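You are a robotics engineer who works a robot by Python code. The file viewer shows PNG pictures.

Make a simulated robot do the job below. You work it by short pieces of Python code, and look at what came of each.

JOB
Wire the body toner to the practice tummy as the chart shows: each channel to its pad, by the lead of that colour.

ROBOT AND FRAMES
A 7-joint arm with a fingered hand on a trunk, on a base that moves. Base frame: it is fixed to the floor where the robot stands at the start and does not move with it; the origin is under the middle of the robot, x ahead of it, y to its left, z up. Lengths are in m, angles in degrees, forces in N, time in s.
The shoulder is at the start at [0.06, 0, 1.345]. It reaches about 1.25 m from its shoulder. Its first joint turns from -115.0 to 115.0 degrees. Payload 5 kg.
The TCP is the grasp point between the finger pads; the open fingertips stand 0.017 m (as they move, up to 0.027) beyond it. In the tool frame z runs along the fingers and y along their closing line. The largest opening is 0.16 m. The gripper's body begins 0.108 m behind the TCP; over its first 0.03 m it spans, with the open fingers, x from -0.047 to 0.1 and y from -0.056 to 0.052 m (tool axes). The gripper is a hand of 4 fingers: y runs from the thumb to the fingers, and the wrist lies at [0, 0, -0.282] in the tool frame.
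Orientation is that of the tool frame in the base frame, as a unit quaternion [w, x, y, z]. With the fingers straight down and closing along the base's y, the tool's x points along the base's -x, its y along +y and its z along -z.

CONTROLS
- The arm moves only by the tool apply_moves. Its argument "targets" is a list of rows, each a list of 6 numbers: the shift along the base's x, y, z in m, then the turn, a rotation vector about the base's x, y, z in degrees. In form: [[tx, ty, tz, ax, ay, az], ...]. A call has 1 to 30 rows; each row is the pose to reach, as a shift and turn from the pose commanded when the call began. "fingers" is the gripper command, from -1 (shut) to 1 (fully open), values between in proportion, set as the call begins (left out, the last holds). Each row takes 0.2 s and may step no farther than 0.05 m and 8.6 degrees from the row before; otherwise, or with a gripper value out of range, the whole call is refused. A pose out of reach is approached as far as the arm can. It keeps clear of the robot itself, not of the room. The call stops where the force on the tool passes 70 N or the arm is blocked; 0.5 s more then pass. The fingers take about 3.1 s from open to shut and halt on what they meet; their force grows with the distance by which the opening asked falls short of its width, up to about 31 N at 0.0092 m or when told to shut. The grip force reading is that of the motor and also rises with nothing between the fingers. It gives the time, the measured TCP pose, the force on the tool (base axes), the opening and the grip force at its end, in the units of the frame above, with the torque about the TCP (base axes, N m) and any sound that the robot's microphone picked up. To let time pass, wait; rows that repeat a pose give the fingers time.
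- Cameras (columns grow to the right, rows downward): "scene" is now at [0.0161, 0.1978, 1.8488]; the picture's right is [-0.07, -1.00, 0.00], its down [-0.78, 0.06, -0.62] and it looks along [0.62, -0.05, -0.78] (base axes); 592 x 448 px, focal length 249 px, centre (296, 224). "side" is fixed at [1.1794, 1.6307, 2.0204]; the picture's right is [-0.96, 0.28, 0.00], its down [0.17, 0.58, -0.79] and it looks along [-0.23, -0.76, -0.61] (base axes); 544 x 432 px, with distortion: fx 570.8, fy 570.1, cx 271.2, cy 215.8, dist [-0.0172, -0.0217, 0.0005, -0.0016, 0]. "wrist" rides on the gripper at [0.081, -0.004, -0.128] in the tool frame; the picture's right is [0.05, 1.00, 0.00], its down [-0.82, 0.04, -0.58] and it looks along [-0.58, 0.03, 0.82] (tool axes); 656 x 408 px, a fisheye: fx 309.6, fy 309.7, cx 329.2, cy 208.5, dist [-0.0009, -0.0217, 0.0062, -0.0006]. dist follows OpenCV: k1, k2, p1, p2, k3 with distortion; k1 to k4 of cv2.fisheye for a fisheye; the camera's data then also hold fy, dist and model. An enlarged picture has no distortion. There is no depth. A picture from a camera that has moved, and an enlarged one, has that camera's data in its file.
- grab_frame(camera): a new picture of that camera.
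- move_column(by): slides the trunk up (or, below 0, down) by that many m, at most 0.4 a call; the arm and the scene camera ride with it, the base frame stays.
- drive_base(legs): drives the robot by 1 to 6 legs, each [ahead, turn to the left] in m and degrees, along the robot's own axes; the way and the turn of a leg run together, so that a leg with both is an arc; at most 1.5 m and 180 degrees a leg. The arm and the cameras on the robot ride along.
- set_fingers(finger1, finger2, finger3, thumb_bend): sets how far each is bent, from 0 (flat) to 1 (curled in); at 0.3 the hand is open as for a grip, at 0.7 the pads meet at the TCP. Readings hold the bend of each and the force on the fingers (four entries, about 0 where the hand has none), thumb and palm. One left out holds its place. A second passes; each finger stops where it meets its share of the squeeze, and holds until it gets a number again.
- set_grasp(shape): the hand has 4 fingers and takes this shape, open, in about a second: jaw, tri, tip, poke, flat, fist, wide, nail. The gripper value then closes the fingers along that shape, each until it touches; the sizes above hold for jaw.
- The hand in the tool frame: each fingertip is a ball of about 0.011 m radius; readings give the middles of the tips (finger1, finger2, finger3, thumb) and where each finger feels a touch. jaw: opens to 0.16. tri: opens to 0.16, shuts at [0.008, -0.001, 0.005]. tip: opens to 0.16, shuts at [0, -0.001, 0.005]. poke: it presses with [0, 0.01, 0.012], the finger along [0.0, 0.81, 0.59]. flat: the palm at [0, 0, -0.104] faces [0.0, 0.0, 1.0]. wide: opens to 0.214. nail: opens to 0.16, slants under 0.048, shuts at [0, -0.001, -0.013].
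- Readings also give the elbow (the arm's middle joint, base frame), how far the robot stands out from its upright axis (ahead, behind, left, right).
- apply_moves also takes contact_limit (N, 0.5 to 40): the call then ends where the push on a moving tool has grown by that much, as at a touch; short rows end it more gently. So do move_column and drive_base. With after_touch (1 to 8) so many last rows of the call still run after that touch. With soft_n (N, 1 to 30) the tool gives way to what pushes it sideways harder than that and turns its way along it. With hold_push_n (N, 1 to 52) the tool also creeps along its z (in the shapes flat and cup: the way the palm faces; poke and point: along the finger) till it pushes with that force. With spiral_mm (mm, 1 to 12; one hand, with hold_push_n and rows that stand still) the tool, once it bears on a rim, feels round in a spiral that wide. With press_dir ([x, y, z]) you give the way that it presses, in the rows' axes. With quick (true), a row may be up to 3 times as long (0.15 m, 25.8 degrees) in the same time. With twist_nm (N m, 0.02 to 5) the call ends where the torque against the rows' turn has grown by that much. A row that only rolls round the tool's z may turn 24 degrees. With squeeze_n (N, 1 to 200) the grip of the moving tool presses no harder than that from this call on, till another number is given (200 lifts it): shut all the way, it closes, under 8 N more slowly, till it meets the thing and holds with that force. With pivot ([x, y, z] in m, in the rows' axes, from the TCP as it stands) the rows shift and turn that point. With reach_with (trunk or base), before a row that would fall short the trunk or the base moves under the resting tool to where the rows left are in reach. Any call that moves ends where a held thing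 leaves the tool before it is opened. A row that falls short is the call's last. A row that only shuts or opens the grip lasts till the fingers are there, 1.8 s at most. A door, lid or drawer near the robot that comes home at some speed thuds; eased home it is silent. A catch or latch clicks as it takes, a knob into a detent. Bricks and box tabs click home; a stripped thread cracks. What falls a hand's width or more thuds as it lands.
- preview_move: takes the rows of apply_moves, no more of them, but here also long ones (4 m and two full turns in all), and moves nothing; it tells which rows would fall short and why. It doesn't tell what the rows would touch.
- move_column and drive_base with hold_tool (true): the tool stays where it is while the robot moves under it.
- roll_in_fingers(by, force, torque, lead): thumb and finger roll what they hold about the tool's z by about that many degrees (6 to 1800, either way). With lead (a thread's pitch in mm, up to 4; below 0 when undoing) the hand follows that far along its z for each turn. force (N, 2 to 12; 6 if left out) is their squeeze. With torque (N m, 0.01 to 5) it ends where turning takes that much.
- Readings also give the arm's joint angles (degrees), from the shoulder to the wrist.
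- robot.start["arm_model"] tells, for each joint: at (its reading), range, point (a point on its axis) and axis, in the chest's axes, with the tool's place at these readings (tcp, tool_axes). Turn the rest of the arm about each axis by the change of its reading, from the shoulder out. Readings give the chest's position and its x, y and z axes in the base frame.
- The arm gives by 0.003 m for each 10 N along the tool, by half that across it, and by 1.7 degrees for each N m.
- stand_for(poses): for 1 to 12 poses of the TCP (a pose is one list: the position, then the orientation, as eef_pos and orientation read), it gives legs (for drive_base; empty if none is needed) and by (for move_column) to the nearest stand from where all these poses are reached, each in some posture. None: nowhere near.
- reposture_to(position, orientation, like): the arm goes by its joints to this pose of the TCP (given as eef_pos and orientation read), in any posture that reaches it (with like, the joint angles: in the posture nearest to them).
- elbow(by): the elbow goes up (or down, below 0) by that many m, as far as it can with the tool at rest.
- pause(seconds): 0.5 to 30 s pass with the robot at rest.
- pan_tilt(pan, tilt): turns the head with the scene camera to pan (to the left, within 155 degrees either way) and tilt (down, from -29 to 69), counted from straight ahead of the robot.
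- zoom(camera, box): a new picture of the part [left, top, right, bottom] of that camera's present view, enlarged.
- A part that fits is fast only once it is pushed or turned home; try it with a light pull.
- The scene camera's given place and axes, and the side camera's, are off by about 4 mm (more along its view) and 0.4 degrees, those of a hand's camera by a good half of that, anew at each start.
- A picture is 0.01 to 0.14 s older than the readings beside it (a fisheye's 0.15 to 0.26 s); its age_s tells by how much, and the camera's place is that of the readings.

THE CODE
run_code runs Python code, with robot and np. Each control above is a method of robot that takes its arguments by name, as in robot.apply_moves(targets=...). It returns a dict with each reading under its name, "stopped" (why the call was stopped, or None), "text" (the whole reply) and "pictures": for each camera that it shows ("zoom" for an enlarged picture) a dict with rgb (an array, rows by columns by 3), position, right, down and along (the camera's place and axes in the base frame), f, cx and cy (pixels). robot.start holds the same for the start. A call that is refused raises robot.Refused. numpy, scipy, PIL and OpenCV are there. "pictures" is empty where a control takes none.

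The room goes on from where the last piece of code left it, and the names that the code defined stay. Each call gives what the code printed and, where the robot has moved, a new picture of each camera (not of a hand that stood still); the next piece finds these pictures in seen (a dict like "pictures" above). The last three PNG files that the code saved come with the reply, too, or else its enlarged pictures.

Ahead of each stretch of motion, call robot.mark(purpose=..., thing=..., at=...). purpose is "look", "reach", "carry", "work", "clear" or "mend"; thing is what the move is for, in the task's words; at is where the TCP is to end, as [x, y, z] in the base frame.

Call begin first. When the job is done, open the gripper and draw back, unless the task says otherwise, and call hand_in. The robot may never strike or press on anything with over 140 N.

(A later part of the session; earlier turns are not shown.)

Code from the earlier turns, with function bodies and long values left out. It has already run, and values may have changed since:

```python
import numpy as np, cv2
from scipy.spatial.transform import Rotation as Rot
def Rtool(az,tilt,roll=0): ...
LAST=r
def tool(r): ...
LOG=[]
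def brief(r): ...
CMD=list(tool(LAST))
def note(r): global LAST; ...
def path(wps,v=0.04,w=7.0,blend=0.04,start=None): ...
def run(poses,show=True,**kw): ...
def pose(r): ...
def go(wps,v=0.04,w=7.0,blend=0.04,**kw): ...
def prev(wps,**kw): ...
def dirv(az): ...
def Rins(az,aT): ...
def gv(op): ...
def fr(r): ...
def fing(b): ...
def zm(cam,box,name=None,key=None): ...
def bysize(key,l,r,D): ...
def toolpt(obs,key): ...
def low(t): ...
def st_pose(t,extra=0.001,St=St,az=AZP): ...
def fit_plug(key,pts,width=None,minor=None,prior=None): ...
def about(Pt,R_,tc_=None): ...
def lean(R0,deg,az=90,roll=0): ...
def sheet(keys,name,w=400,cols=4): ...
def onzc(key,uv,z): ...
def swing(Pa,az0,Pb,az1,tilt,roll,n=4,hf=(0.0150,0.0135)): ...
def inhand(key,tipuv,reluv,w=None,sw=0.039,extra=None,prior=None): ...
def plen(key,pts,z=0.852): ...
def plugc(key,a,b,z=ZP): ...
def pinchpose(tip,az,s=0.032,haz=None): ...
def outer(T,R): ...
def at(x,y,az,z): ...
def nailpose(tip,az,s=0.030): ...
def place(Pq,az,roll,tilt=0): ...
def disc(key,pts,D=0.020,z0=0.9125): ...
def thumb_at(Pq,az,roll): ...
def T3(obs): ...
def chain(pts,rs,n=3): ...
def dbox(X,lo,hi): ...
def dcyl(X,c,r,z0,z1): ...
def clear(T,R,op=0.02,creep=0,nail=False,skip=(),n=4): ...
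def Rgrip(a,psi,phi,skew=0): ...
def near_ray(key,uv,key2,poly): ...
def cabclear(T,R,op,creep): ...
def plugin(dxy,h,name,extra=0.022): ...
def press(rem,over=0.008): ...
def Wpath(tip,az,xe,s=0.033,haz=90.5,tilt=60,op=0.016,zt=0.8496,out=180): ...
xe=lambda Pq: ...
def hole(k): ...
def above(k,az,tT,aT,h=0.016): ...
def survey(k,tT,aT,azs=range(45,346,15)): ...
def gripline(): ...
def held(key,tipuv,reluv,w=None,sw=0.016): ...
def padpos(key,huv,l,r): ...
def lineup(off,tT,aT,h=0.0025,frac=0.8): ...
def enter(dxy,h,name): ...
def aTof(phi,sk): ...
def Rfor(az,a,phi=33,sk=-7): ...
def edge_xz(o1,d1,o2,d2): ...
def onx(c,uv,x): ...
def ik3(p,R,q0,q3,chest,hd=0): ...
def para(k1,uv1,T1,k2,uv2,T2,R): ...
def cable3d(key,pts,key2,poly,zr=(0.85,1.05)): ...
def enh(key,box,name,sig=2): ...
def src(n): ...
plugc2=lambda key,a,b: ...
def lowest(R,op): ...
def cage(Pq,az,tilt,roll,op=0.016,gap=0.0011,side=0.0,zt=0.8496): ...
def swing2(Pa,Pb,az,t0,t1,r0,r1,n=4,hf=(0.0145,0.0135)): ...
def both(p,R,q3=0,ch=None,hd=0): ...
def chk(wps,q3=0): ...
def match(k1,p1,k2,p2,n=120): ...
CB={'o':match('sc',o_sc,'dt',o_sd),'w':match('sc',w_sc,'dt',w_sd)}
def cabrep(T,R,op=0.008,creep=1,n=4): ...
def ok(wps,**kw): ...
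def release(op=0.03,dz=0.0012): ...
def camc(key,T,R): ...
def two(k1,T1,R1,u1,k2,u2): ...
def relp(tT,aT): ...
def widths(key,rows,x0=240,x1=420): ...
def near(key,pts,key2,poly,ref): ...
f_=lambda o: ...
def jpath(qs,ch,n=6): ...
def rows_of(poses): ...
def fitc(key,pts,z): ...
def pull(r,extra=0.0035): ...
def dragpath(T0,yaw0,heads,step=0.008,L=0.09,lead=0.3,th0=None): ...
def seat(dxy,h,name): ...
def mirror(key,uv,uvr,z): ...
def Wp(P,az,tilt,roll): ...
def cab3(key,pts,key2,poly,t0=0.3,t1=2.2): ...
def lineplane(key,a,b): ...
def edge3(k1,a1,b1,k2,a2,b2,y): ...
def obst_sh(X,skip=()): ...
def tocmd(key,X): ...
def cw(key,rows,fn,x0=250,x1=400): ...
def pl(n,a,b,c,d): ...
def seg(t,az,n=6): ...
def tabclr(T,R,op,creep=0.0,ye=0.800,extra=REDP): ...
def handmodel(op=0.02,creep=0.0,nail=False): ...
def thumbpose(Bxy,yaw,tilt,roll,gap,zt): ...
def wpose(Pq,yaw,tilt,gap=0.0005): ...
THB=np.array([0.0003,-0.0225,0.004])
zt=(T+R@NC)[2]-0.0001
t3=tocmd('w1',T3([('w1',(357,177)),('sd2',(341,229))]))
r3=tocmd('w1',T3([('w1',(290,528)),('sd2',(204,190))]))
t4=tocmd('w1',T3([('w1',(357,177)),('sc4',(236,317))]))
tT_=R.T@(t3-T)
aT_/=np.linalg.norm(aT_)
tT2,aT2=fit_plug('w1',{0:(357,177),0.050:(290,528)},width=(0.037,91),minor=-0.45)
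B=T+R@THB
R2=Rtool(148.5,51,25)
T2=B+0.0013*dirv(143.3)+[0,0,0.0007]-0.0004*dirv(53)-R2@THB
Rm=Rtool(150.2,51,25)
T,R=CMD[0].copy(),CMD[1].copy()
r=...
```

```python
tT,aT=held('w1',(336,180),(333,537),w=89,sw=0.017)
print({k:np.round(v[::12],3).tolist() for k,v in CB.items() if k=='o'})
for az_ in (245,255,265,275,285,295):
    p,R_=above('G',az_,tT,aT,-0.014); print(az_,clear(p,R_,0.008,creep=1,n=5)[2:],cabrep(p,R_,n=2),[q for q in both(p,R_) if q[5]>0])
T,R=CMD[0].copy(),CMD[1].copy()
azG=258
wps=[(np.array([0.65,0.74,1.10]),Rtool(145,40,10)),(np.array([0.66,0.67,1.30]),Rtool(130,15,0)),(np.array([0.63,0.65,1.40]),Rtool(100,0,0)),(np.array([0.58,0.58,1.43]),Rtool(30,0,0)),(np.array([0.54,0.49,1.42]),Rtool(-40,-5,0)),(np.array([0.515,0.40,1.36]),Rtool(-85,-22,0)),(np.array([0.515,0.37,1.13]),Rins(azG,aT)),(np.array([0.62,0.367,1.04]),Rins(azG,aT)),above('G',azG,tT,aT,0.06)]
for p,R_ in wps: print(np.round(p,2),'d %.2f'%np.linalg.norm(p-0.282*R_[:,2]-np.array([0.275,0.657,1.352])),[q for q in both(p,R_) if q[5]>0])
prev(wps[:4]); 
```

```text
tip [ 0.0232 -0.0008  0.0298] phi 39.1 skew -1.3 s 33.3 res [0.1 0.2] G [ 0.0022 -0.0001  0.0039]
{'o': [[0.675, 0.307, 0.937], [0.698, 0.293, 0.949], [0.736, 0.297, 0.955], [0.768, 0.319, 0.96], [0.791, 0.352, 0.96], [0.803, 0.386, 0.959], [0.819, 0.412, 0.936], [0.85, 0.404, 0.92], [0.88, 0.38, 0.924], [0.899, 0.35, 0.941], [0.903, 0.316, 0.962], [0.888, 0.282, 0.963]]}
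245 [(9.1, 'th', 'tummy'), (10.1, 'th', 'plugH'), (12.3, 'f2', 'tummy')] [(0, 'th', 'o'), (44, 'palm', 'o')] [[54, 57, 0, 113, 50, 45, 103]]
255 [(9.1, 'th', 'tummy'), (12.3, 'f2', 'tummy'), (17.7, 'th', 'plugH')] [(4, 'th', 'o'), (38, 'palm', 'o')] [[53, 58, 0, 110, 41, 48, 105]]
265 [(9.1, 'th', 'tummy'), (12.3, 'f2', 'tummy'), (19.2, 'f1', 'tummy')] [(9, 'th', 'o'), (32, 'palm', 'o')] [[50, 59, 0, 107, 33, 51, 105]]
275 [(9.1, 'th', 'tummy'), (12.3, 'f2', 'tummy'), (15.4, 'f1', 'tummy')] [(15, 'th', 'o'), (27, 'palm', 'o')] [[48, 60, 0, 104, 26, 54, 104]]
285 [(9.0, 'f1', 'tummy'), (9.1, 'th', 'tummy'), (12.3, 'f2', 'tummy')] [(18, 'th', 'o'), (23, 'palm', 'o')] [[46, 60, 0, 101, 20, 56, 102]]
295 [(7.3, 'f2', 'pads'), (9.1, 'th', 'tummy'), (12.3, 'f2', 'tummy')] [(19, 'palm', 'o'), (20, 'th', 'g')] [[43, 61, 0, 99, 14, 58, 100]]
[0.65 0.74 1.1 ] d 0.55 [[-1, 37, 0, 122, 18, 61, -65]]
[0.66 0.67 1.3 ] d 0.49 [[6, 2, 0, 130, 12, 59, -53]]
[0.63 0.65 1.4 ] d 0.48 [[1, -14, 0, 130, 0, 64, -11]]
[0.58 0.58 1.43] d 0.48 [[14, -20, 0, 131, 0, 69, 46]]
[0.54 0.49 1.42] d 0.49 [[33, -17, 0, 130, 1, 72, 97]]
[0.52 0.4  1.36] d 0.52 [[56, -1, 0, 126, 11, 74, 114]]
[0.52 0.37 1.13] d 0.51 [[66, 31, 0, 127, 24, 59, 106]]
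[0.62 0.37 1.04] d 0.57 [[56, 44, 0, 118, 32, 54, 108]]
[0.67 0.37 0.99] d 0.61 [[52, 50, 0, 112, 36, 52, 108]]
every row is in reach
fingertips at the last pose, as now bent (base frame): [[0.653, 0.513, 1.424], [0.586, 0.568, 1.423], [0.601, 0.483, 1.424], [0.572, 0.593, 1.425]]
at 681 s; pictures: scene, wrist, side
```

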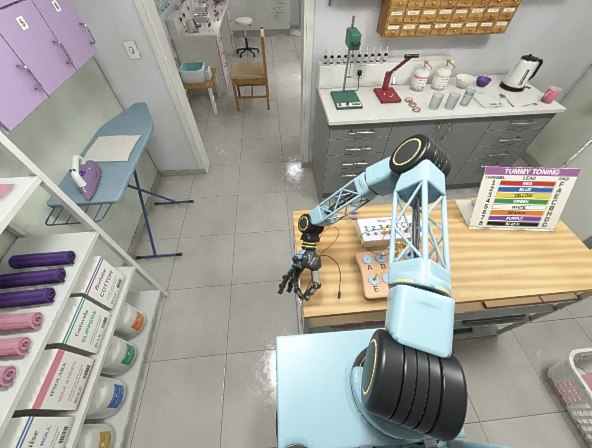

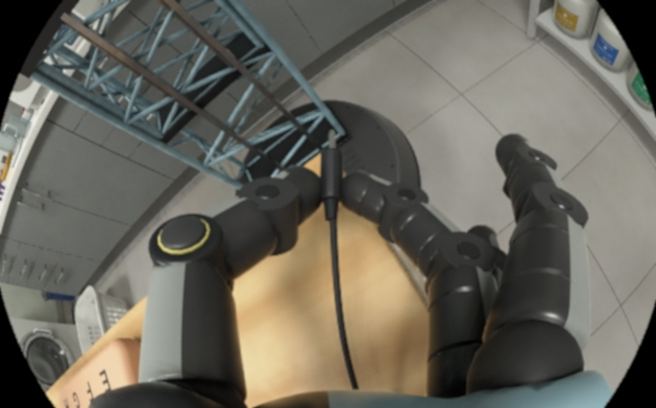

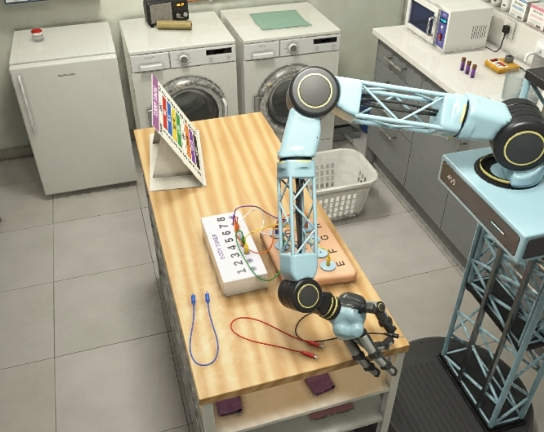

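```python
azG=255
wps=[(np.array([0.65,0.74,1.10]),Rtool(143,38,10)),(np.array([0.655,0.67,1.29]),Rtool(122,12,0)),(np.array([0.63,0.65,1.40]),Rtool(85,0,0)),(np.array([0.58,0.58,1.43]),Rtool(20,0,0)),(np.array([0.54,0.49,1.42]),Rtool(-45,-5,0)),(np.array([0.515,0.40,1.36]),Rtool(-88,-22,0)),(np.array([0.515,0.37,1.13]),Rins(azG,aT)),(np.array([0.62,0.367,1.04]),Rins(azG,aT)),above('G',azG,tT,aT,0.06)]
ps=path(wps,v=0.028,w=7,blend=0.04); print(len(ps))
k=[i for i,(p,_) in enumerate(ps) if p[2]>1.385][0]+1; print(k)
print(robot.preview_move(targets=rows_of(ps[1::3]))['text'].split('\n')[0])
r=run(ps[:k],fingers=-1,squeeze_n=24); fr(r)
zm('wrist',[260,90,400,250],'a.png','w1')
```

```text
63
21
every row is in reach
t 687.0 stop: None | pos [0.6299, 0.6483, 1.393] F [-0.1, -0.3, -1.2]  Tq [-0.02, -0.02, -0.01]
   bend [0.27, 0.69, 0.27, 0.68] ff [0.1, 21.6, 0.1, 0.0, 21.8, 0.1] q [13.4, -13.6, 9.9, 131.3, 3.8, 62.4, -0.9]
   > touch: [-, [0.0011, 0.0052, 0.0042], -, [0.0011, -0.0068, 0.0033]]
   > joints allow a turn about the tool's z of: [110.0, -180.0]
687.0 tip op 0.007 bend [0.27, 0.69, 0.27, 0.68] tips [[0.0298, 0.0932, 0.0055], [0.0001, 0.0132, 0.0061], [-0.0297, 0.0956, 0.0056], [0.0007, -0.0151, 0.0038]] ff [0.1, 21.6, 0.1, 0.0, 21.8, 0.1]
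at 688 s; pictures: scene, wrist, side, a.png
```

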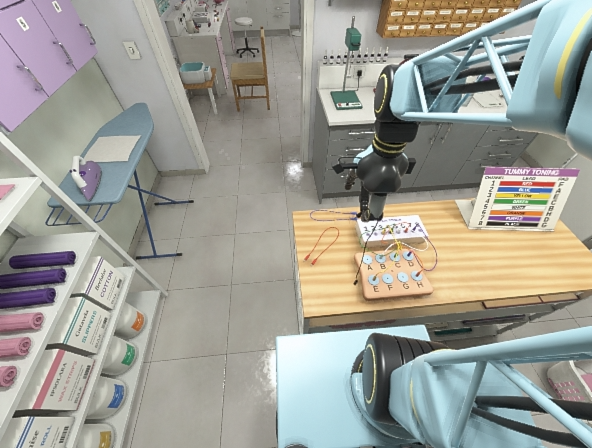

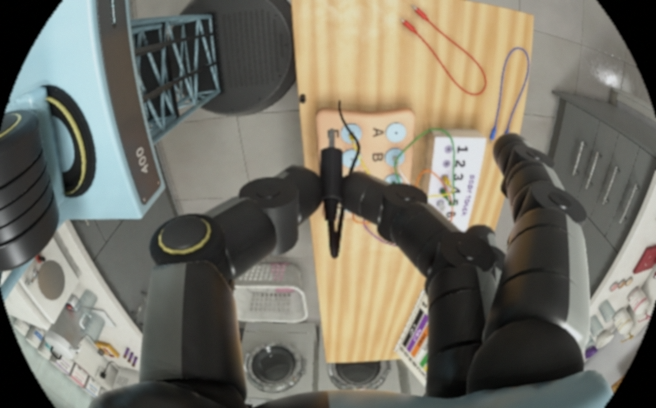

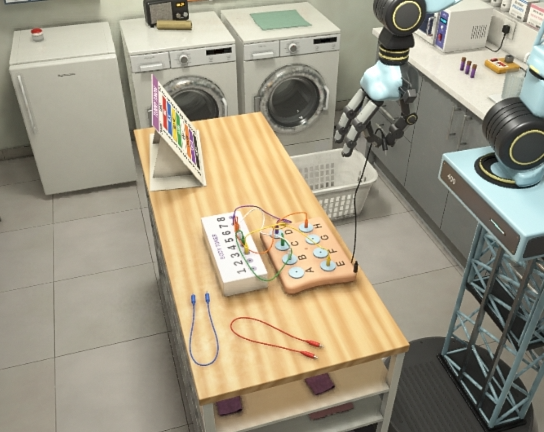

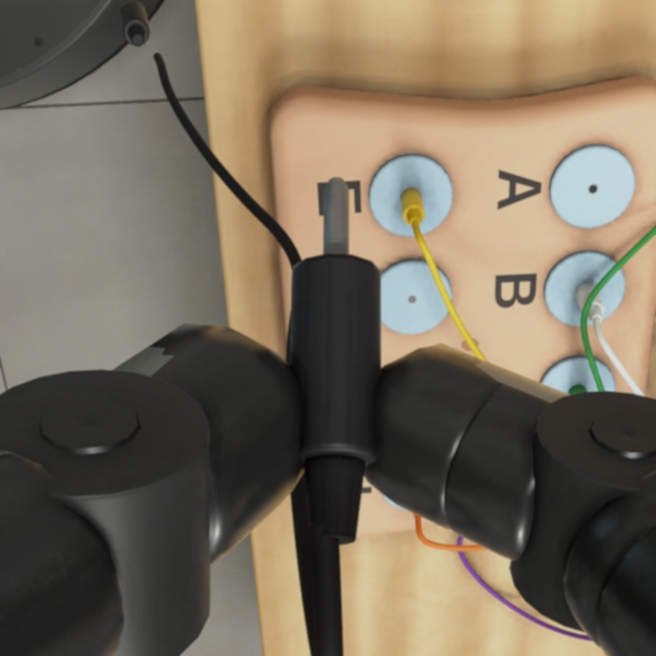

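```python
k2=[i for i,(p,_) in enumerate(ps) if i>k and p[2]<1.16][0]; print(k2,ps[k2][0])
r=run(ps[k:k2+1],squeeze_n=24); fr(r)
zm('side',[260,100,420,300],'b.png','sd1'); zm('scene',[350,225,470,345],'c.png','sc3')
```

```text
53 [0.5176 0.3731 1.1521]
t 698.3 stop: None | pos [0.5693, 0.4718, 1.1476] F [0.7, 0.2, -0.6]  Tq [0.01, -0.04, -0.02]
   bend [0.27, 0.7, 0.27, 0.68] ff [0.0, 19.8, 0.1, 0.1, 19.5, 0.0] q [33.4, 23.6, -20.0, 137.3, 40.0, 53.4, 28.1]
   > touch: [-, [0.0014, 0.0053, 0.004], -, [0.001, -0.0058, 0.0034]]
   > joints allow a turn about the tool's z of: [180.0, -260.0]
698.3 tip op 0.0067 bend [0.27, 0.7, 0.27, 0.68] tips [[0.03, 0.0946, 0.0056], [-0.0001, 0.0126, 0.0042], [-0.0301, 0.0935, 0.0044], [-0.0001, -0.0163, 0.0034]] ff [0.0, 19.8, 0.1, 0.1, 19.5, 0.0]
at 699 s; pictures: scene, wrist, side, b.png, c.png
```

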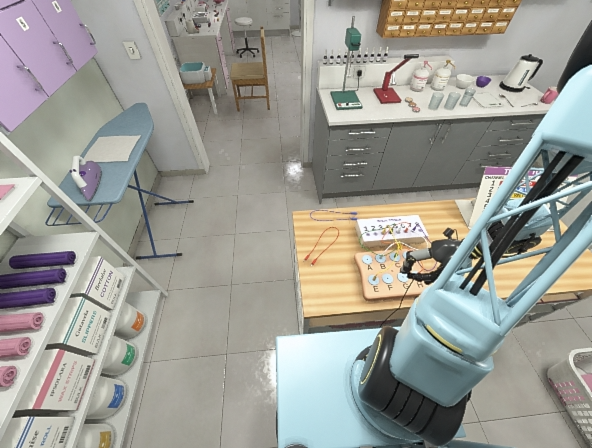

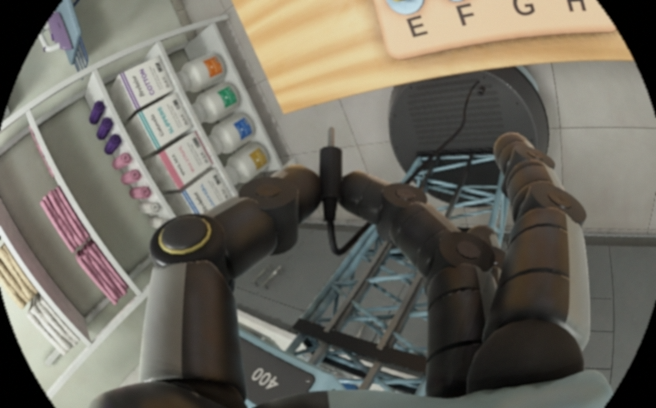

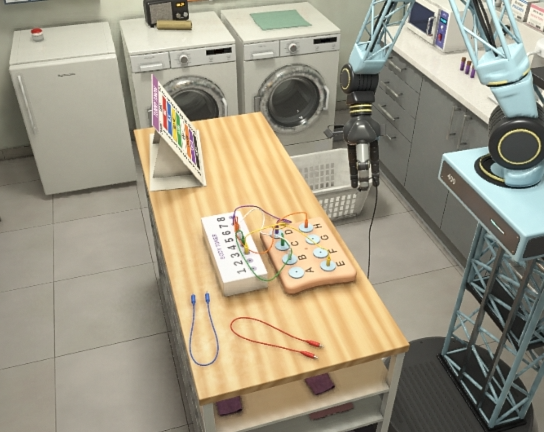

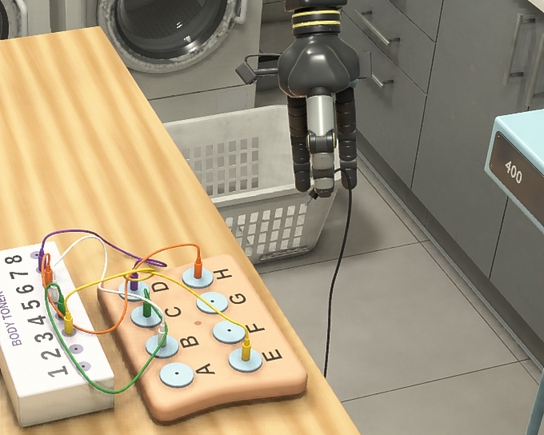

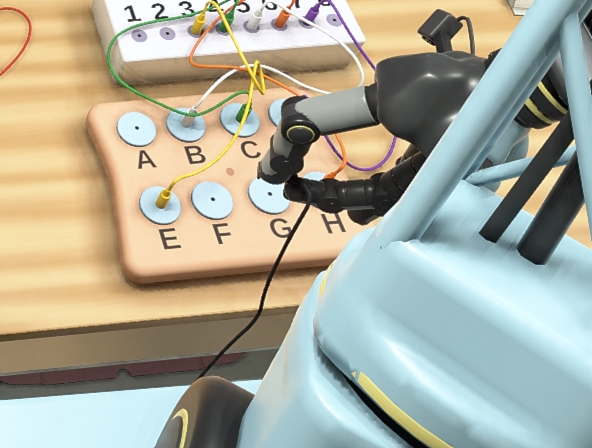

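```python
for l in LOG[-4:]:
    (Tm,Rm),_,_,(Tc_,Rc_),st=l
    print(np.round(Tm,3),np.round(Tc_,3),np.round(np.degrees(Rot.from_matrix(Rc_@Rm.T).as_rotvec()),1),st)
print(LAST['text'])
```

```text
clock: 698.3
eef_pos: [0.5693, 0.4718, 1.1476]
orientation: [-0.286, 0.934, -0.215, -0.014]
wrist_force: [0.7, 0.2, -0.6]
torque: [0.01, -0.04, -0.02]
opening: 0.0067
finger_force: 10.3
shape: tip
bend: [0.27, 0.7, 0.27, 0.68]
finger forces: [0.0, 19.8, 0.1, 0.1, 19.5, 0.0]
fingertips: [[0.03, 0.0946, 0.0056], [-0.0001, 0.0126, 0.0042], [-0.0301, 0.0935, 0.0044], [-0.0001, -0.0163, 0.0034]]
touch: [-, [0.0014, 0.0053, 0.004], -, [0.001, -0.0058, 0.0034]]
joint angles: [33.4, 23.6, -20.0, 137.3, 40.0, 53.4, 28.1]
elbow: [0.4651, 0.5116, 1.7958]
joints allow a turn about the tool's z of: [180.0, -260.0]
trunk travel left (down, up): [-0.711, 0.279]
robot x, y, heading: [0.2134, 0.661, -0.4]
stands out: [0.444, 0.31, 0.35, 0.39]
chest position: [0.2165, 0.6578, 1.3558]
chest axes: [[1.0, -0.0096, 0.0003], [0.0096, 1.0, -0.0002], [-0.0003, 0.0002, 1.0]]
head pan, tilt: [-4.3, 51.7]
at 699 s; pictures: none, as the robot has not moved
```

```python
Tm,Rm=tool(LAST); print(Tm,np.round(Rm,2)); print(CMD[0],np.round(CMD[1],2))
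seg_=ps[k:k2+1]; n1=(len(seg_)+1)//2; print(len(seg_),n1)
dT=seg_[-1][0]-seg_[n1-1][0]; dR=seg_[-1][1]@seg_[n1-1][1].T
Tx=Tm-dT; Rx=dR.T@Rm; print('start of 2nd call',Tx)
for i,(p,R_) in enumerate(seg_[:n1]): print(i,np.round(p,3),'%.1f mm %.1f deg'%(np.linalg.norm(p-Tx)*1e3,np.degrees(Rot.from_matrix(R_@Rx.T).magnitude())))
```

```text
[0.5693 0.4718 1.1476] [[ 0.91 -0.41  0.1 ]
 [-0.39 -0.74  0.54]
 [-0.15 -0.53 -0.84]]
[0.5176 0.3731 1.1521] [[-0.18 -0.98  0.12]
 [-0.77  0.21  0.6 ]
 [-0.61  0.02 -0.8 ]]
33 17
start of 2nd call [0.5991 0.6055 1.4173]
0 [0.625 0.642 1.402] 47.1 mm 34.3 deg
1 [0.619 0.635 1.406] 37.3 mm 27.4 deg
2 [0.614 0.628 1.41 ] 27.6 mm 20.5 deg
3 [0.609 0.62  1.413] 17.9 mm 13.5 deg
4 [0.603 0.613 1.416] 8.3 mm 6.6 deg
5 [0.598 0.605 1.419] 2.3 mm 0.4 deg
6 [0.593 0.598 1.422] 11.4 mm 7.3 deg
7 [0.587 0.59  1.426] 21.1 mm 14.2 deg
8 [0.582 0.582 1.428] 30.7 mm 21.2 deg
9 [0.577 0.574 1.429] 40.3 mm 28.1 deg
10 [0.573 0.564 1.428] 50.0 mm 35.0 deg
11 [0.569 0.555 1.427] 60.0 mm 41.9 deg
12 [0.565 0.545 1.426] 70.2 mm 48.9 deg
13 [0.56  0.536 1.425] 80.4 mm 55.8 deg
14 [0.556 0.526 1.424] 90.7 mm 62.7 deg
15 [0.552 0.516 1.423] 101.1 mm 69.7 deg
16 [0.547 0.507 1.422] 111.5 mm 76.6 deg
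at 699 s; pictures: none, as the robot has not moved
```

```python
def run(poses,show=True,**kw):
    while poses:
        k=len(poses) if len(poses)<=30 else min(30,(len(poses)+1)//2)
        part,poses=poses[:k],poses[k:]
        r=robot.apply_moves(targets=rows_of(part),**kw)
        Tm,Rm=pose(r)
        short=np.linalg.norm(Tm-part[-1][0])>0.012 or np.degrees(Rot.from_matrix(Rm@part[-1][1].T).magnitude())>4
        if r['stopped'] or short or 'hold_push_n' in kw or 'soft_n' in kw: CMD[:]=[Tm,Rm]
        else: CMD[:]=[part[-1][0].copy(),part[-1][1].copy()]
        note(r)
        if short and not r['stopped']: print('FELL SHORT'); r['stopped']='short'; show=True
        if r['stopped']: break
    if show: brief(r)
    return r
CMD[:]=list(pose(LAST))
zm('wrist',[260,90,400,250],'a.png','w1')
wps=[(np.array([0.555,0.40,1.12]),Rins(268,aT)),(np.array([0.625,0.372,1.045]),Rins(azG,aT)),above('G',azG,tT,aT,0.055)]
chk(wps); prev(wps)
for p,R_ in path(wps,v=0.02): print(np.round(p,3),clear(p,R_,0.008,creep=1,n=1),cabrep(p,R_,n=1))
```

```text
[0.56 0.4  1.12] [[57, 33, 0, 125, 23, 58, 105], [57, 33, 0, 125, -157, -58, -75]]
[0.62 0.37 1.04] [[56, 43, 0, 119, 35, 53, 108], [56, 43, 0, 119, -145, -53, -72]]
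[0.67 0.37 0.99] [[52, 51, 0, 113, 38, 51, 108], [52, 51, 0, 113, -142, -51, -72]]
every row is in reach
fingertips at the last pose, as now bent (base frame): [[0.575, 0.369, 0.969], [0.66, 0.373, 0.986], [0.587, 0.414, 1.007], [0.687, 0.365, 0.986]]
[0.569 0.469 1.147] [(189.4, 'f1', 'plugH')] [(196, 'f1', 'o')]
[0.568 0.463 1.144] [(192.3, 'f1', 'tummy')] [(200, 'f1', 'o')]
[0.566 0.456 1.142] [(194.9, 'f1', 'tummy')] [(205, 'f1', 'o')]
[0.565 0.449 1.139] [(198.8, 'f1', 'tummy')] [(212, 'f1', 'o')]
[0.563 0.442 1.136] [(202.6, 'th', 'plugE')] [(219, 'f1', 'o')]
[0.562 0.435 1.133] [(201.0, 'th', 'plugE')] [(227, 'f1', 'o')]
[0.561 0.428 1.131] [(200.0, 'th', 'plugE')] [(233, 'cam', 'o')]
[0.559 0.421 1.128] [(199.5, 'th', 'plugE')] [(230, 'cam', 'o')]
[0.558 0.414 1.125] [(199.1, 'th', 'plugE')] [(225, 'th', 'o')]
[0.56  0.407 1.12 ] [(196.5, 'th', 'plugE')] [(215, 'th', 'o')]
[0.564 0.401 1.113] [(191.4, 'th', 'plugE')] [(203, 'th', 'o')]
[0.571 0.395 1.103] [(183.6, 'th', 'plugE')] [(189, 'th', 'o')]
[0.581 0.389 1.092] [(168.1, 'th', 'plugH')] [(173, 'th', 'o')]
[0.594 0.384 1.078] [(149.8, 'th', 'plugH')] [(154, 'th', 'o')]
[0.607 0.38  1.065] [(131.9, 'th', 'plugH')] [(137, 'th', 'o')]
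[0.619 0.376 1.051] [(114.9, 'th', 'plugH')] [(119, 'th', 'o')]
[0.631 0.373 1.036] [(98.6, 'th', 'plugH')] [(102, 'th', 'o')]
[0.644 0.37  1.022] [(83.3, 'th', 'plugH')] [(87, 'th', 'o')]
[0.656 0.369 1.007] [(69.7, 'th', 'plugH')] [(73, 'th', 'o')]
[0.666 0.368 0.995] [(60.6, 'th', 'plugH')] [(63, 'th', 'o')]
[0.67  0.367 0.989] [(56.6, 'th', 'plugH')] [(57, 'th', 'o')]
at 705 s; pictures: scene, wrist, side, a.png
```

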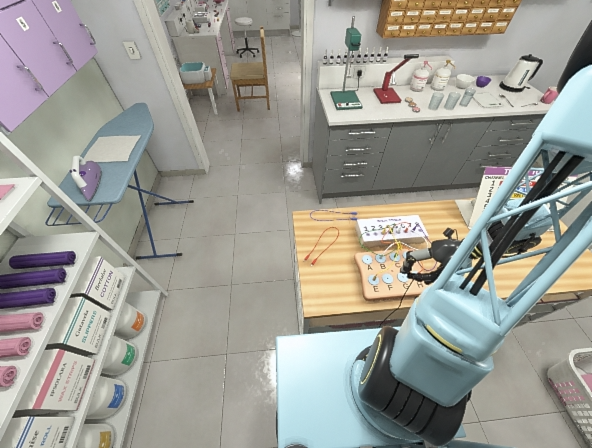

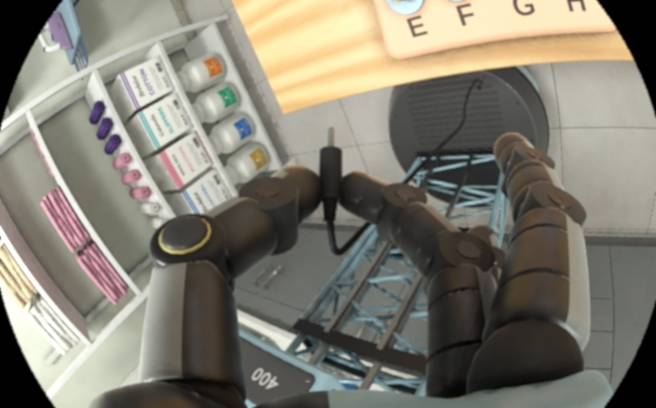

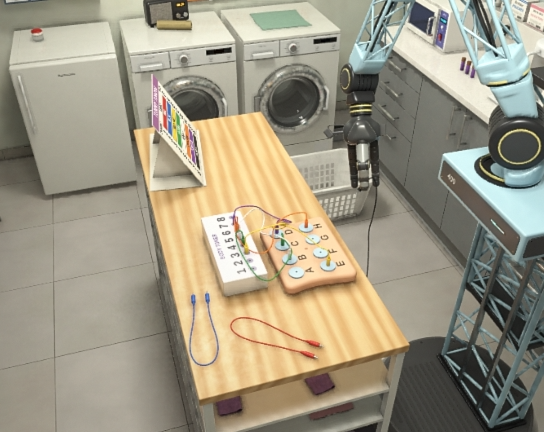

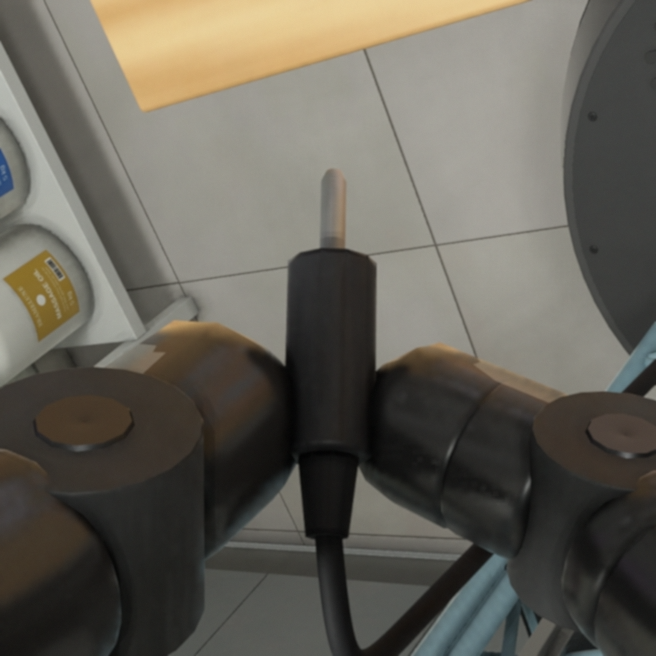

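```python
tT,aT=held('w1',(335,168),(326,537),w=89,sw=0.017)
wps=[(np.array([0.555,0.40,1.12]),Rins(268,aT)),(np.array([0.625,0.372,1.045]),Rins(azG,aT)),above('G',azG,tT,aT,0.03)]
robot.mark(purpose='carry',thing='black plug to pad G',at=[float(x) for x in wps[-1][0]])
r=go(wps,v=0.02,squeeze_n=24); fr(r)
zm('wrist',[260,40,400,240],'a.png','w1'); zm('side',[285,195,345,260],'b.png','sd2'); zm('scene',[365,250,445,335],'c.png','sc3')
```

```text
tip [ 0.0254 -0.0011  0.0282] phi 44.2 skew -0.7 s 34.0 res [0.2 0.7] G [ 0.0019 -0.0002  0.0037]
t 710.8 stop: None | pos [0.6699, 0.3655, 0.9651] F [-0.5, -0.2, -0.2]  Tq [0.01, 0.02, -0.02]
   bend [0.27, 0.69, 0.27, 0.68] ff [0.0, 11.2, 0.1, 0.0, 11.2, 0.1] q [34.1, 59.5, -24.1, 109.4, 58.5, 69.1, 91.5]
   > touch: [-, [0.001, 0.0052, 0.0044], -, [0.0019, -0.0059, 0.0028]]
   > joints allow a turn about the tool's z of: [90.0, -350.0]
710.8 tip op 0.0068 bend [0.27, 0.69, 0.27, 0.68] tips [[0.03, 0.0946, 0.0056], [-0.0002, 0.0129, 0.0054], [-0.0301, 0.0935, 0.0044], [-0.0001, -0.0163, 0.0034]] ff [0.0, 11.2, 0.1, 0.0, 11.2, 0.1]
at 712 s; pictures: scene, wrist, side, a.png, b.png, c.png
```

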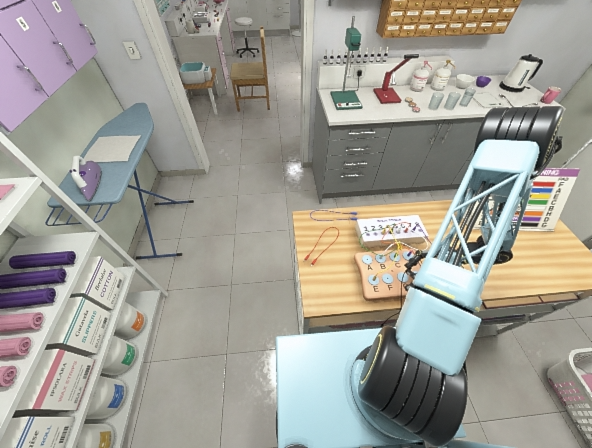

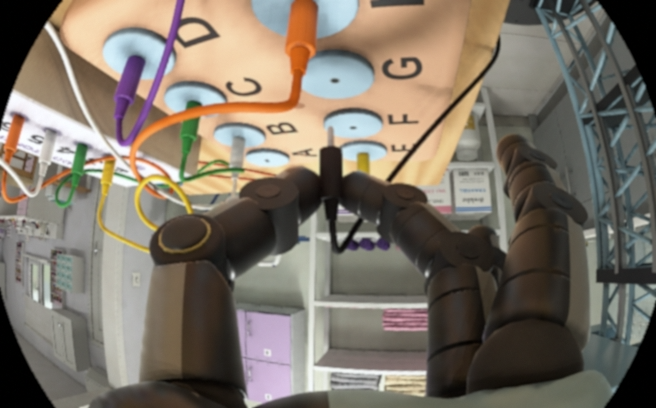

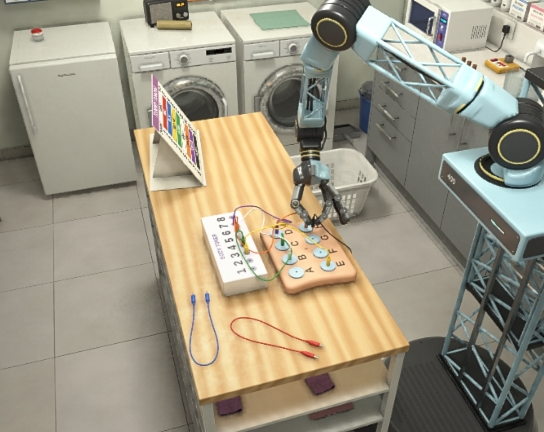

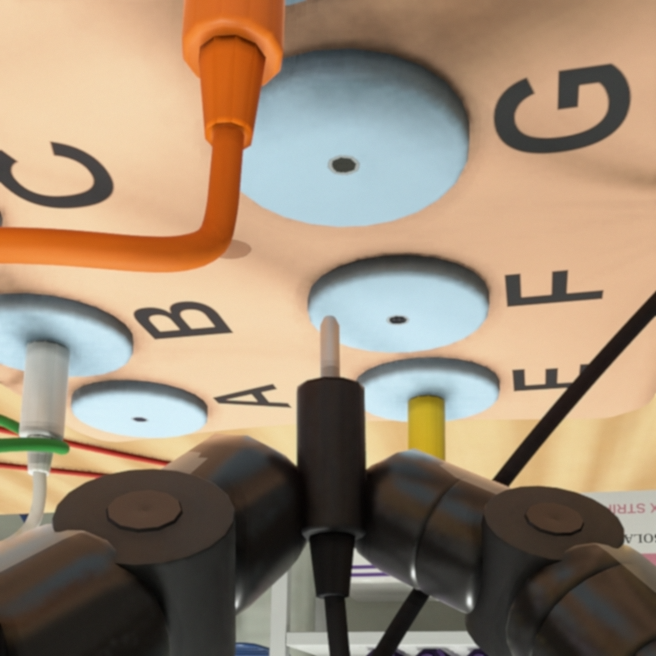

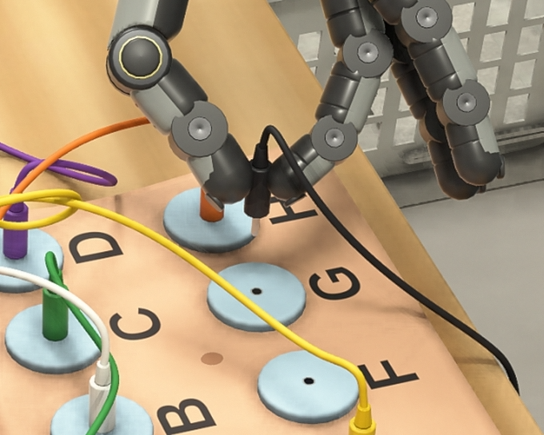

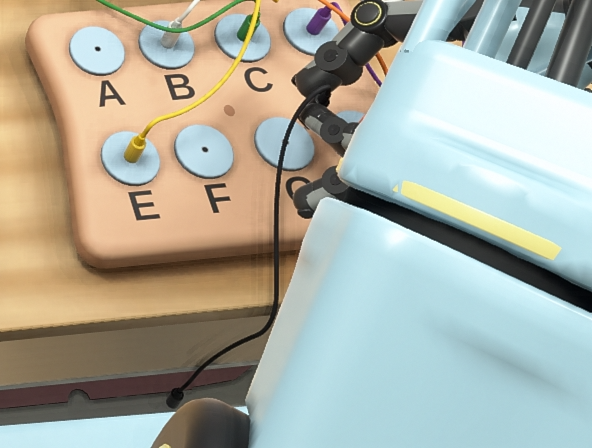

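```python
zm('side',[300,210,330,245],'b.png','sd2'); zm('wrist',[270,100,390,240],'a.png','w3'); zm('wrist',[290,40,380,110],'c.png','w2')
```

```text
at 712 s; pictures: b.png, a.png, c.png
```

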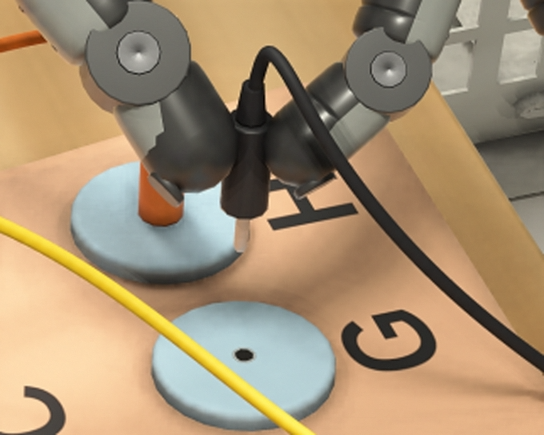

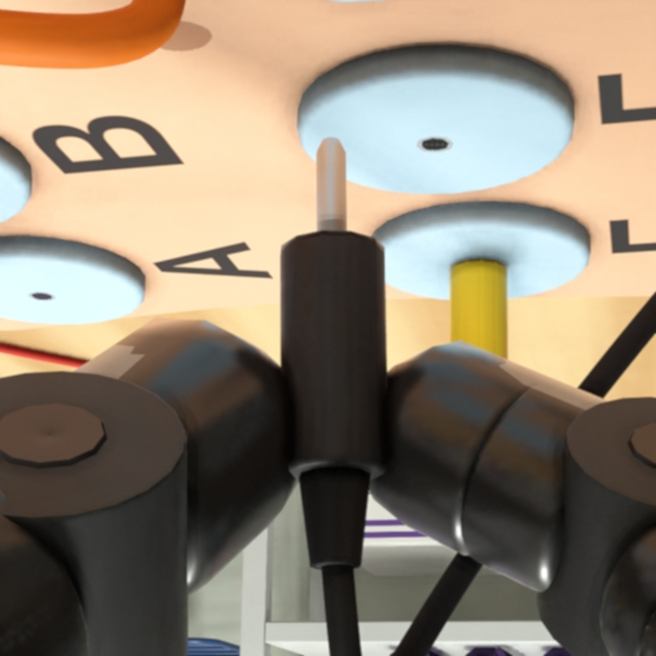

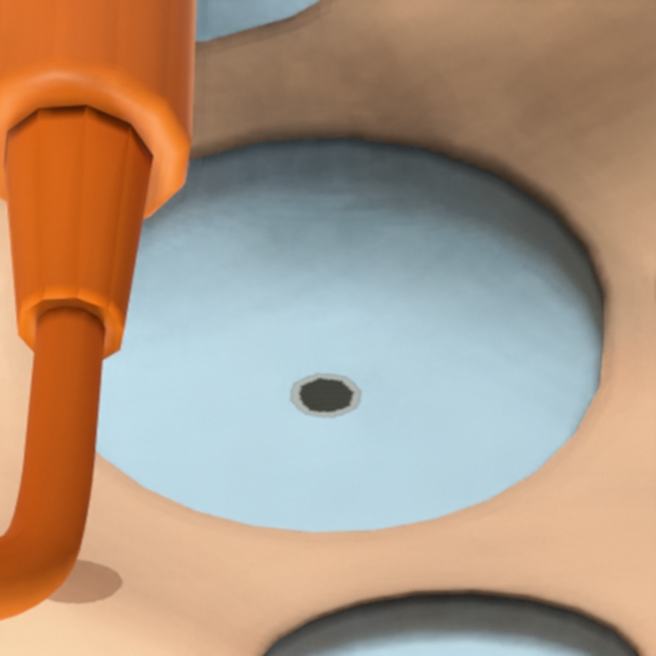

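```python
T,R=CMD[0].copy(),CMD[1].copy()
tT,aT=held('w3',(332,137),(336,566),w=103,sw=0.017)
t3=T3([('w3',(332,137)),('sd2',(241,253))]); r3=T3([('w3',(336,566)),('sd2',(253,87))]); h3=T3([('w2',(326,395)),('sd2',(244,355))])
a3=(t3-r3)/np.linalg.norm(t3-r3); print('tip-hole',t3-h3,a3,np.linalg.norm(t3-r3),'held axis',R@aT, 'tip cmd',tocmd('w3',t3),T+R@tT)
for az_ in (255,250):
    p,R_=above('G',az_,tT,aT,-0.014); print(az_,clear(p,R_,0.008,creep=1,n=6),cabrep(p,R_,n=2))
```

```text
tip [ 0.0259 -0.0016  0.0276] phi 44.5 skew -2.5 s 34.0 res [0.3 0.9] G [ 0.0022 -0.0004  0.0032]
[0.6706 0.3643 0.9259] [0.0005 0.0005]
[0.6691 0.3629 0.9761] [0.0007 0.0007]
[0.6693 0.3669 0.895 ] [0.0005 0.0005]
tip-hole [ 0.0013 -0.0026  0.0309] [ 0.0307  0.028  -0.9991] 0.050327616248271 held axis [ 0.03   -0.0133 -0.9995] tip cmd [0.6714 0.3674 0.9264] [0.6708 0.3672 0.9266]
255 [(4.6, 'th', 'pads'), (8.5, 'f2', 'pads'), (9.6, 'th', 'tummy'), (13.5, 'f2', 'tummy'), (16.8, 'th', 'plugH'), (20.4, 'f1', 'tummy')] [(-1, 'th', 'o'), (34, 'palm', 'o')]
250 [(4.6, 'th', 'pads'), (8.5, 'f2', 'pads'), (9.6, 'th', 'tummy'), (12.7, 'th', 'plugH'), (13.5, 'f2', 'tummy'), (19.8, 'f1', 'tummy')] [(-3, 'th', 'o'), (37, 'palm', 'o')]
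at 712 s; pictures: none, as the robot has not moved
```

```python
am=R.T@(0.5*(a3+R@aT)); am/=np.linalg.norm(am); tTm=R.T@(tocmd('w3',t3)-T)
r=lineup(t3-h3,tTm,am,h=0.003); fr(r)
zm('wrist',[295,95,365,165],'a.png','w2'); zm('side',[300,218,330,248],'b.png','sd2')
```

```text
t 713.3 stop: None | pos [0.6707, 0.3682, 0.9389] F [-0.1, 0.6, -0.5]  Tq [0.01, -0.03, -0.01]
   bend [0.27, 0.69, 0.27, 0.68] ff [0.0, 11.2, 0.0, 0.1, 11.3, 0.1] q [34.0, 62.0, -23.3, 108.5, 59.4, 67.3, 91.3]
   > touch: [-, [0.0013, 0.0047, 0.0047], -, [0.0028, -0.0062, 0.0026]]
   > joints allow a turn about the tool's z of: [90.0, -350.0]
713.3 tip op 0.0068 bend [0.27, 0.69, 0.27, 0.68] tips [[0.0302, 0.095, 0.0058], [-0.0002, 0.0129, 0.0054], [-0.0301, 0.0935, 0.0044], [-0.0001, -0.0163, 0.0034]] ff [0.0, 11.2, 0.0, 0.1, 11.3, 0.1]
at 714 s; pictures: scene, wrist, side, a.png, b.png
```

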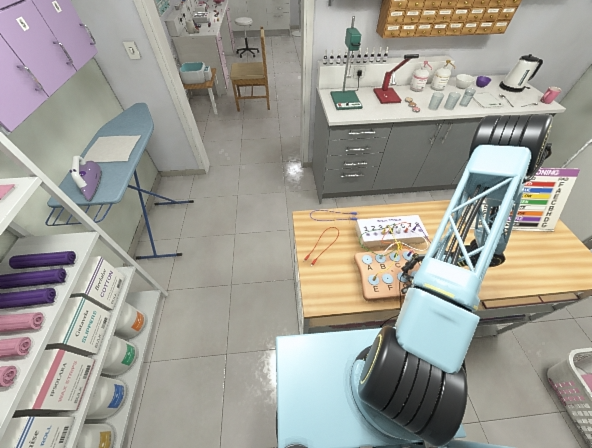

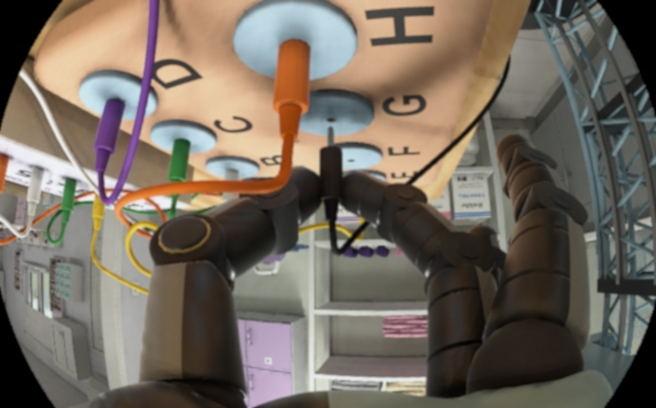

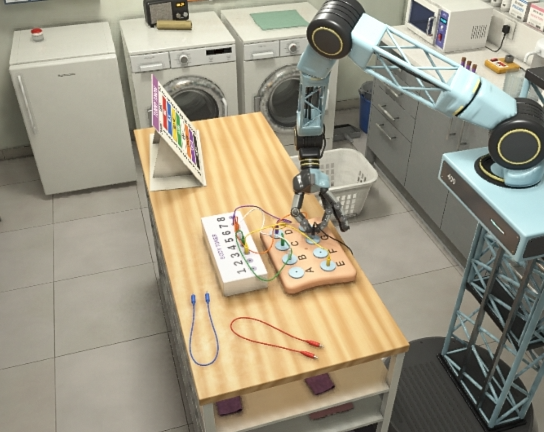

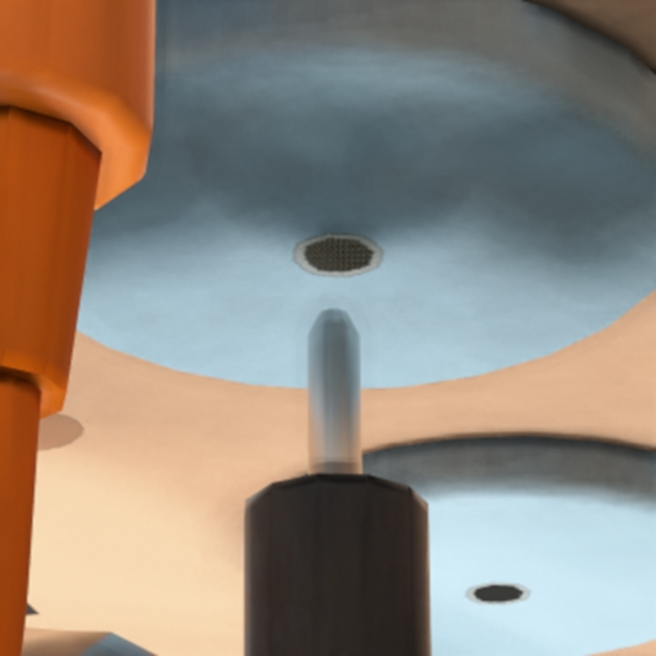

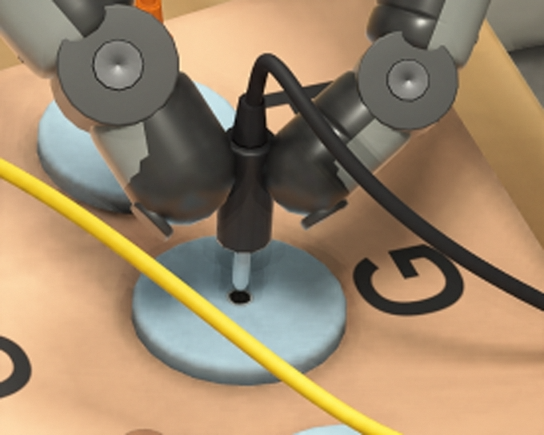

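```python
t3=T3([('w2',(333,309)),('sd2',(240,288.5))]); h3=T3([('w2',(338,255)),('sd2',(240,297))]); d=t3-h3; print(d)
assert np.linalg.norm(d[:2])<0.003
r,dep=enter(-d[:2],d[2],'black plug into pad G')
if not r['stopped'] and abs(r['wrist_force'][2])<2:
    T,R=CMD[0].copy(),CMD[1].copy()
    ds=[0.002,0.005,0.008,0.011,0.014,0.0178]
    r=run([(T-[0,0,x],R) for x in ds],contact_limit=20,fingers=-1,squeeze_n=24); fr(r)
    if 'snap' in r['text']:
        robot.mark(purpose='work',thing='black plug in pad G: light pull',at=[float(x) for x in CMD[0]+[0,0,0.008]]); r=pull(r); fr(r)
zm('wrist',[270,100,390,240],'a.png','w3'); zm('side',[300,218,330,248],'b.png','sd2')
```

```text
[0.6697 0.3684 0.8989] [0.0008 0.0008]
[0.6692 0.3674 0.8956] [0.0008 0.0008]
[0.0005 0.001  0.0033]
t 714.9 stop: None | pos [0.6693, 0.3681, 0.9315] F [0.5, 0.1, 2.4]  Tq [0.01, 0.01, -0.01]
   bend [0.27, 0.69, 0.27, 0.68] ff [0.0, 11.3, 0.0, 0.0, 11.2, 0.0] q [33.7, 63.0, -23.8, 107.9, 60.2, 67.6, 90.7]
   > touch: [-, [0.0007, 0.0056, 0.005], -, [0.0018, -0.0059, 0.0023]]
   > joints allow a turn about the tool's z of: [90.0, -350.0]
depth 4.0 mm [0.0, 11.3, 0.0, 0.0, 11.2, 0.0]
at 715 s; pictures: scene, wrist, side, a.png, b.png
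```

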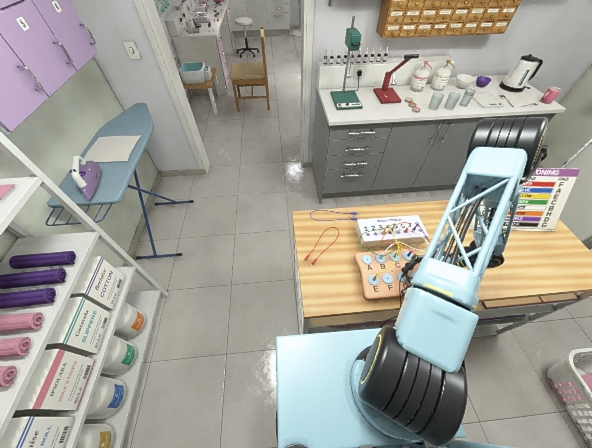

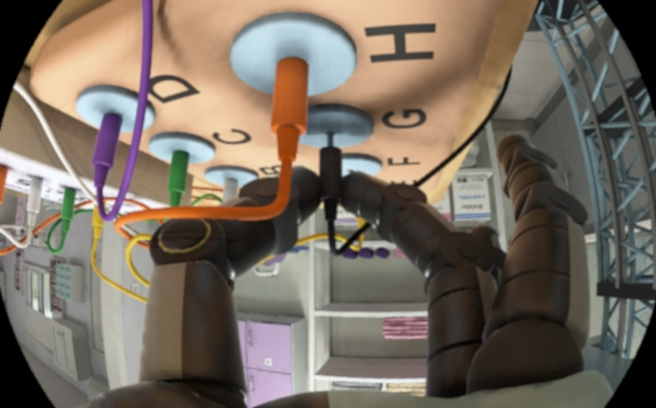

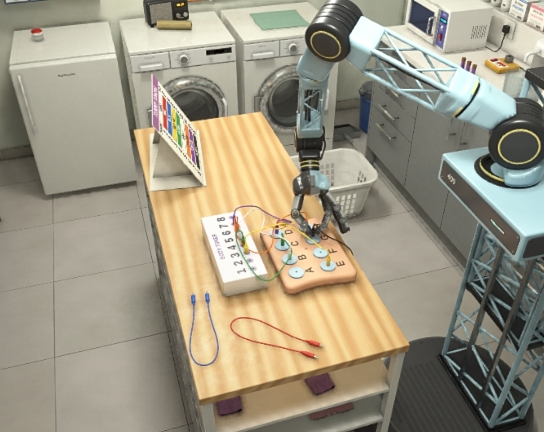

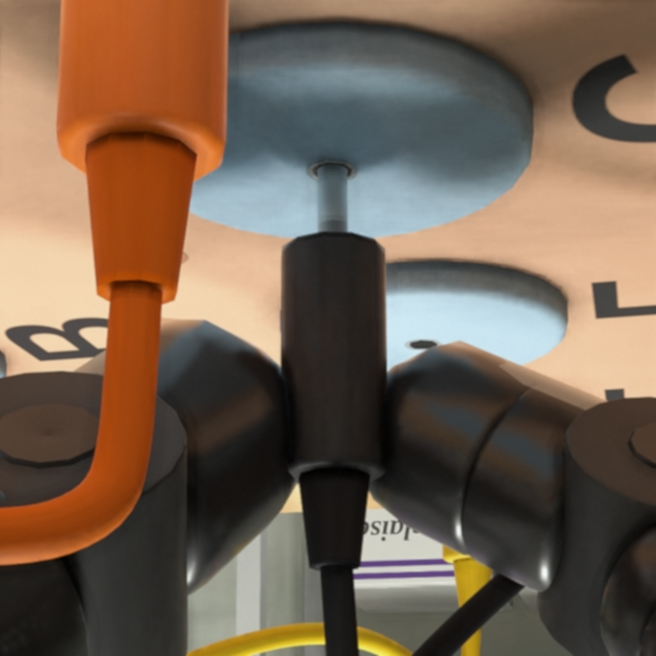

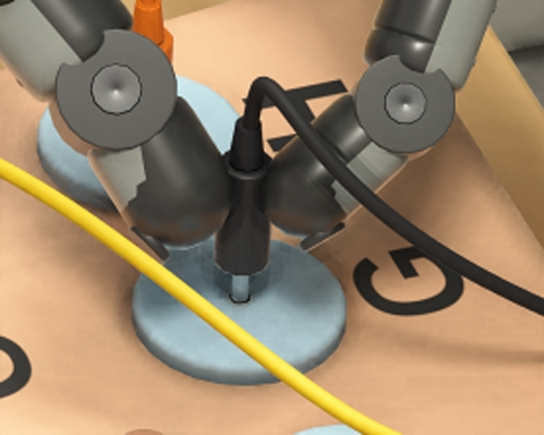

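```python
T,R=CMD[0].copy(),CMD[1].copy()
ds=[0.002,0.005,0.008,0.011,0.014,0.0178]
r=run([(T-[0,0,x],R) for x in ds],contact_limit=18,fingers=-1,squeeze_n=24); fr(r)
if 'snap' in r['text']:
    robot.mark(purpose='work',thing='black plug in pad G: light pull',at=[float(x) for x in CMD[0]+[0,0,0.008]]); r=pull(r); fr(r)
zm('wrist',[270,100,390,240],'a.png','w3'); zm('side',[300,218,330,248],'b.png','sd2')
```

```text
t 717.3 stop: stopped in row 6: the force on the tool changed by as much as was asked; the commanded pose now lies on the row's line, as far along as the tool got | pos [0.6704, 0.3682, 0.9193] F [0.9, 1.8, 3.5]  Tq [-0.01, 0.0, 0.04]
   bend [0.27, 0.7, 0.26, 0.68] ff [0.1, 22.5, 0.1, 0.0, 23.0, 0.0] q [33.9, 64.1, -23.3, 107.3, 60.5, 67.1, 90.7]
   > touch: [-, [0.0024, 0.0045, 0.004], -, [0.0015, -0.006, 0.0017]]
   > joints allow a turn about the tool's z of: [90.0, -350.0]
   > heard: snap
   > stopped in row 6: the force on the tool changed by as much as was asked; the commanded pose now lies on the row's line, as far along as the tool got
717.3 tip op 0.007 bend [0.27, 0.7, 0.26, 0.68] tips [[0.0302, 0.095, 0.0058], [0.0006, 0.0119, 0.0052], [-0.03, 0.0952, 0.0052], [-0.0001, -0.0149, 0.0042]] ff [0.1, 22.5, 0.1, 0.0, 23.0, 0.0]
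pull [1.8, 1.5, -10.3] None []
718.0 tip op 0.0058 bend [0.27, 0.7, 0.26, 0.68] tips [[0.0302, 0.095, 0.0058], [0.0001, 0.0119, 0.0061], [-0.03, 0.0952, 0.0052], [-0.0001, -0.0149, 0.0042]] ff [0.0, 19.6, 0.0, 0.0, 21.0, 0.1]
at 718 s; pictures: scene, wrist, side, a.png, b.png
```

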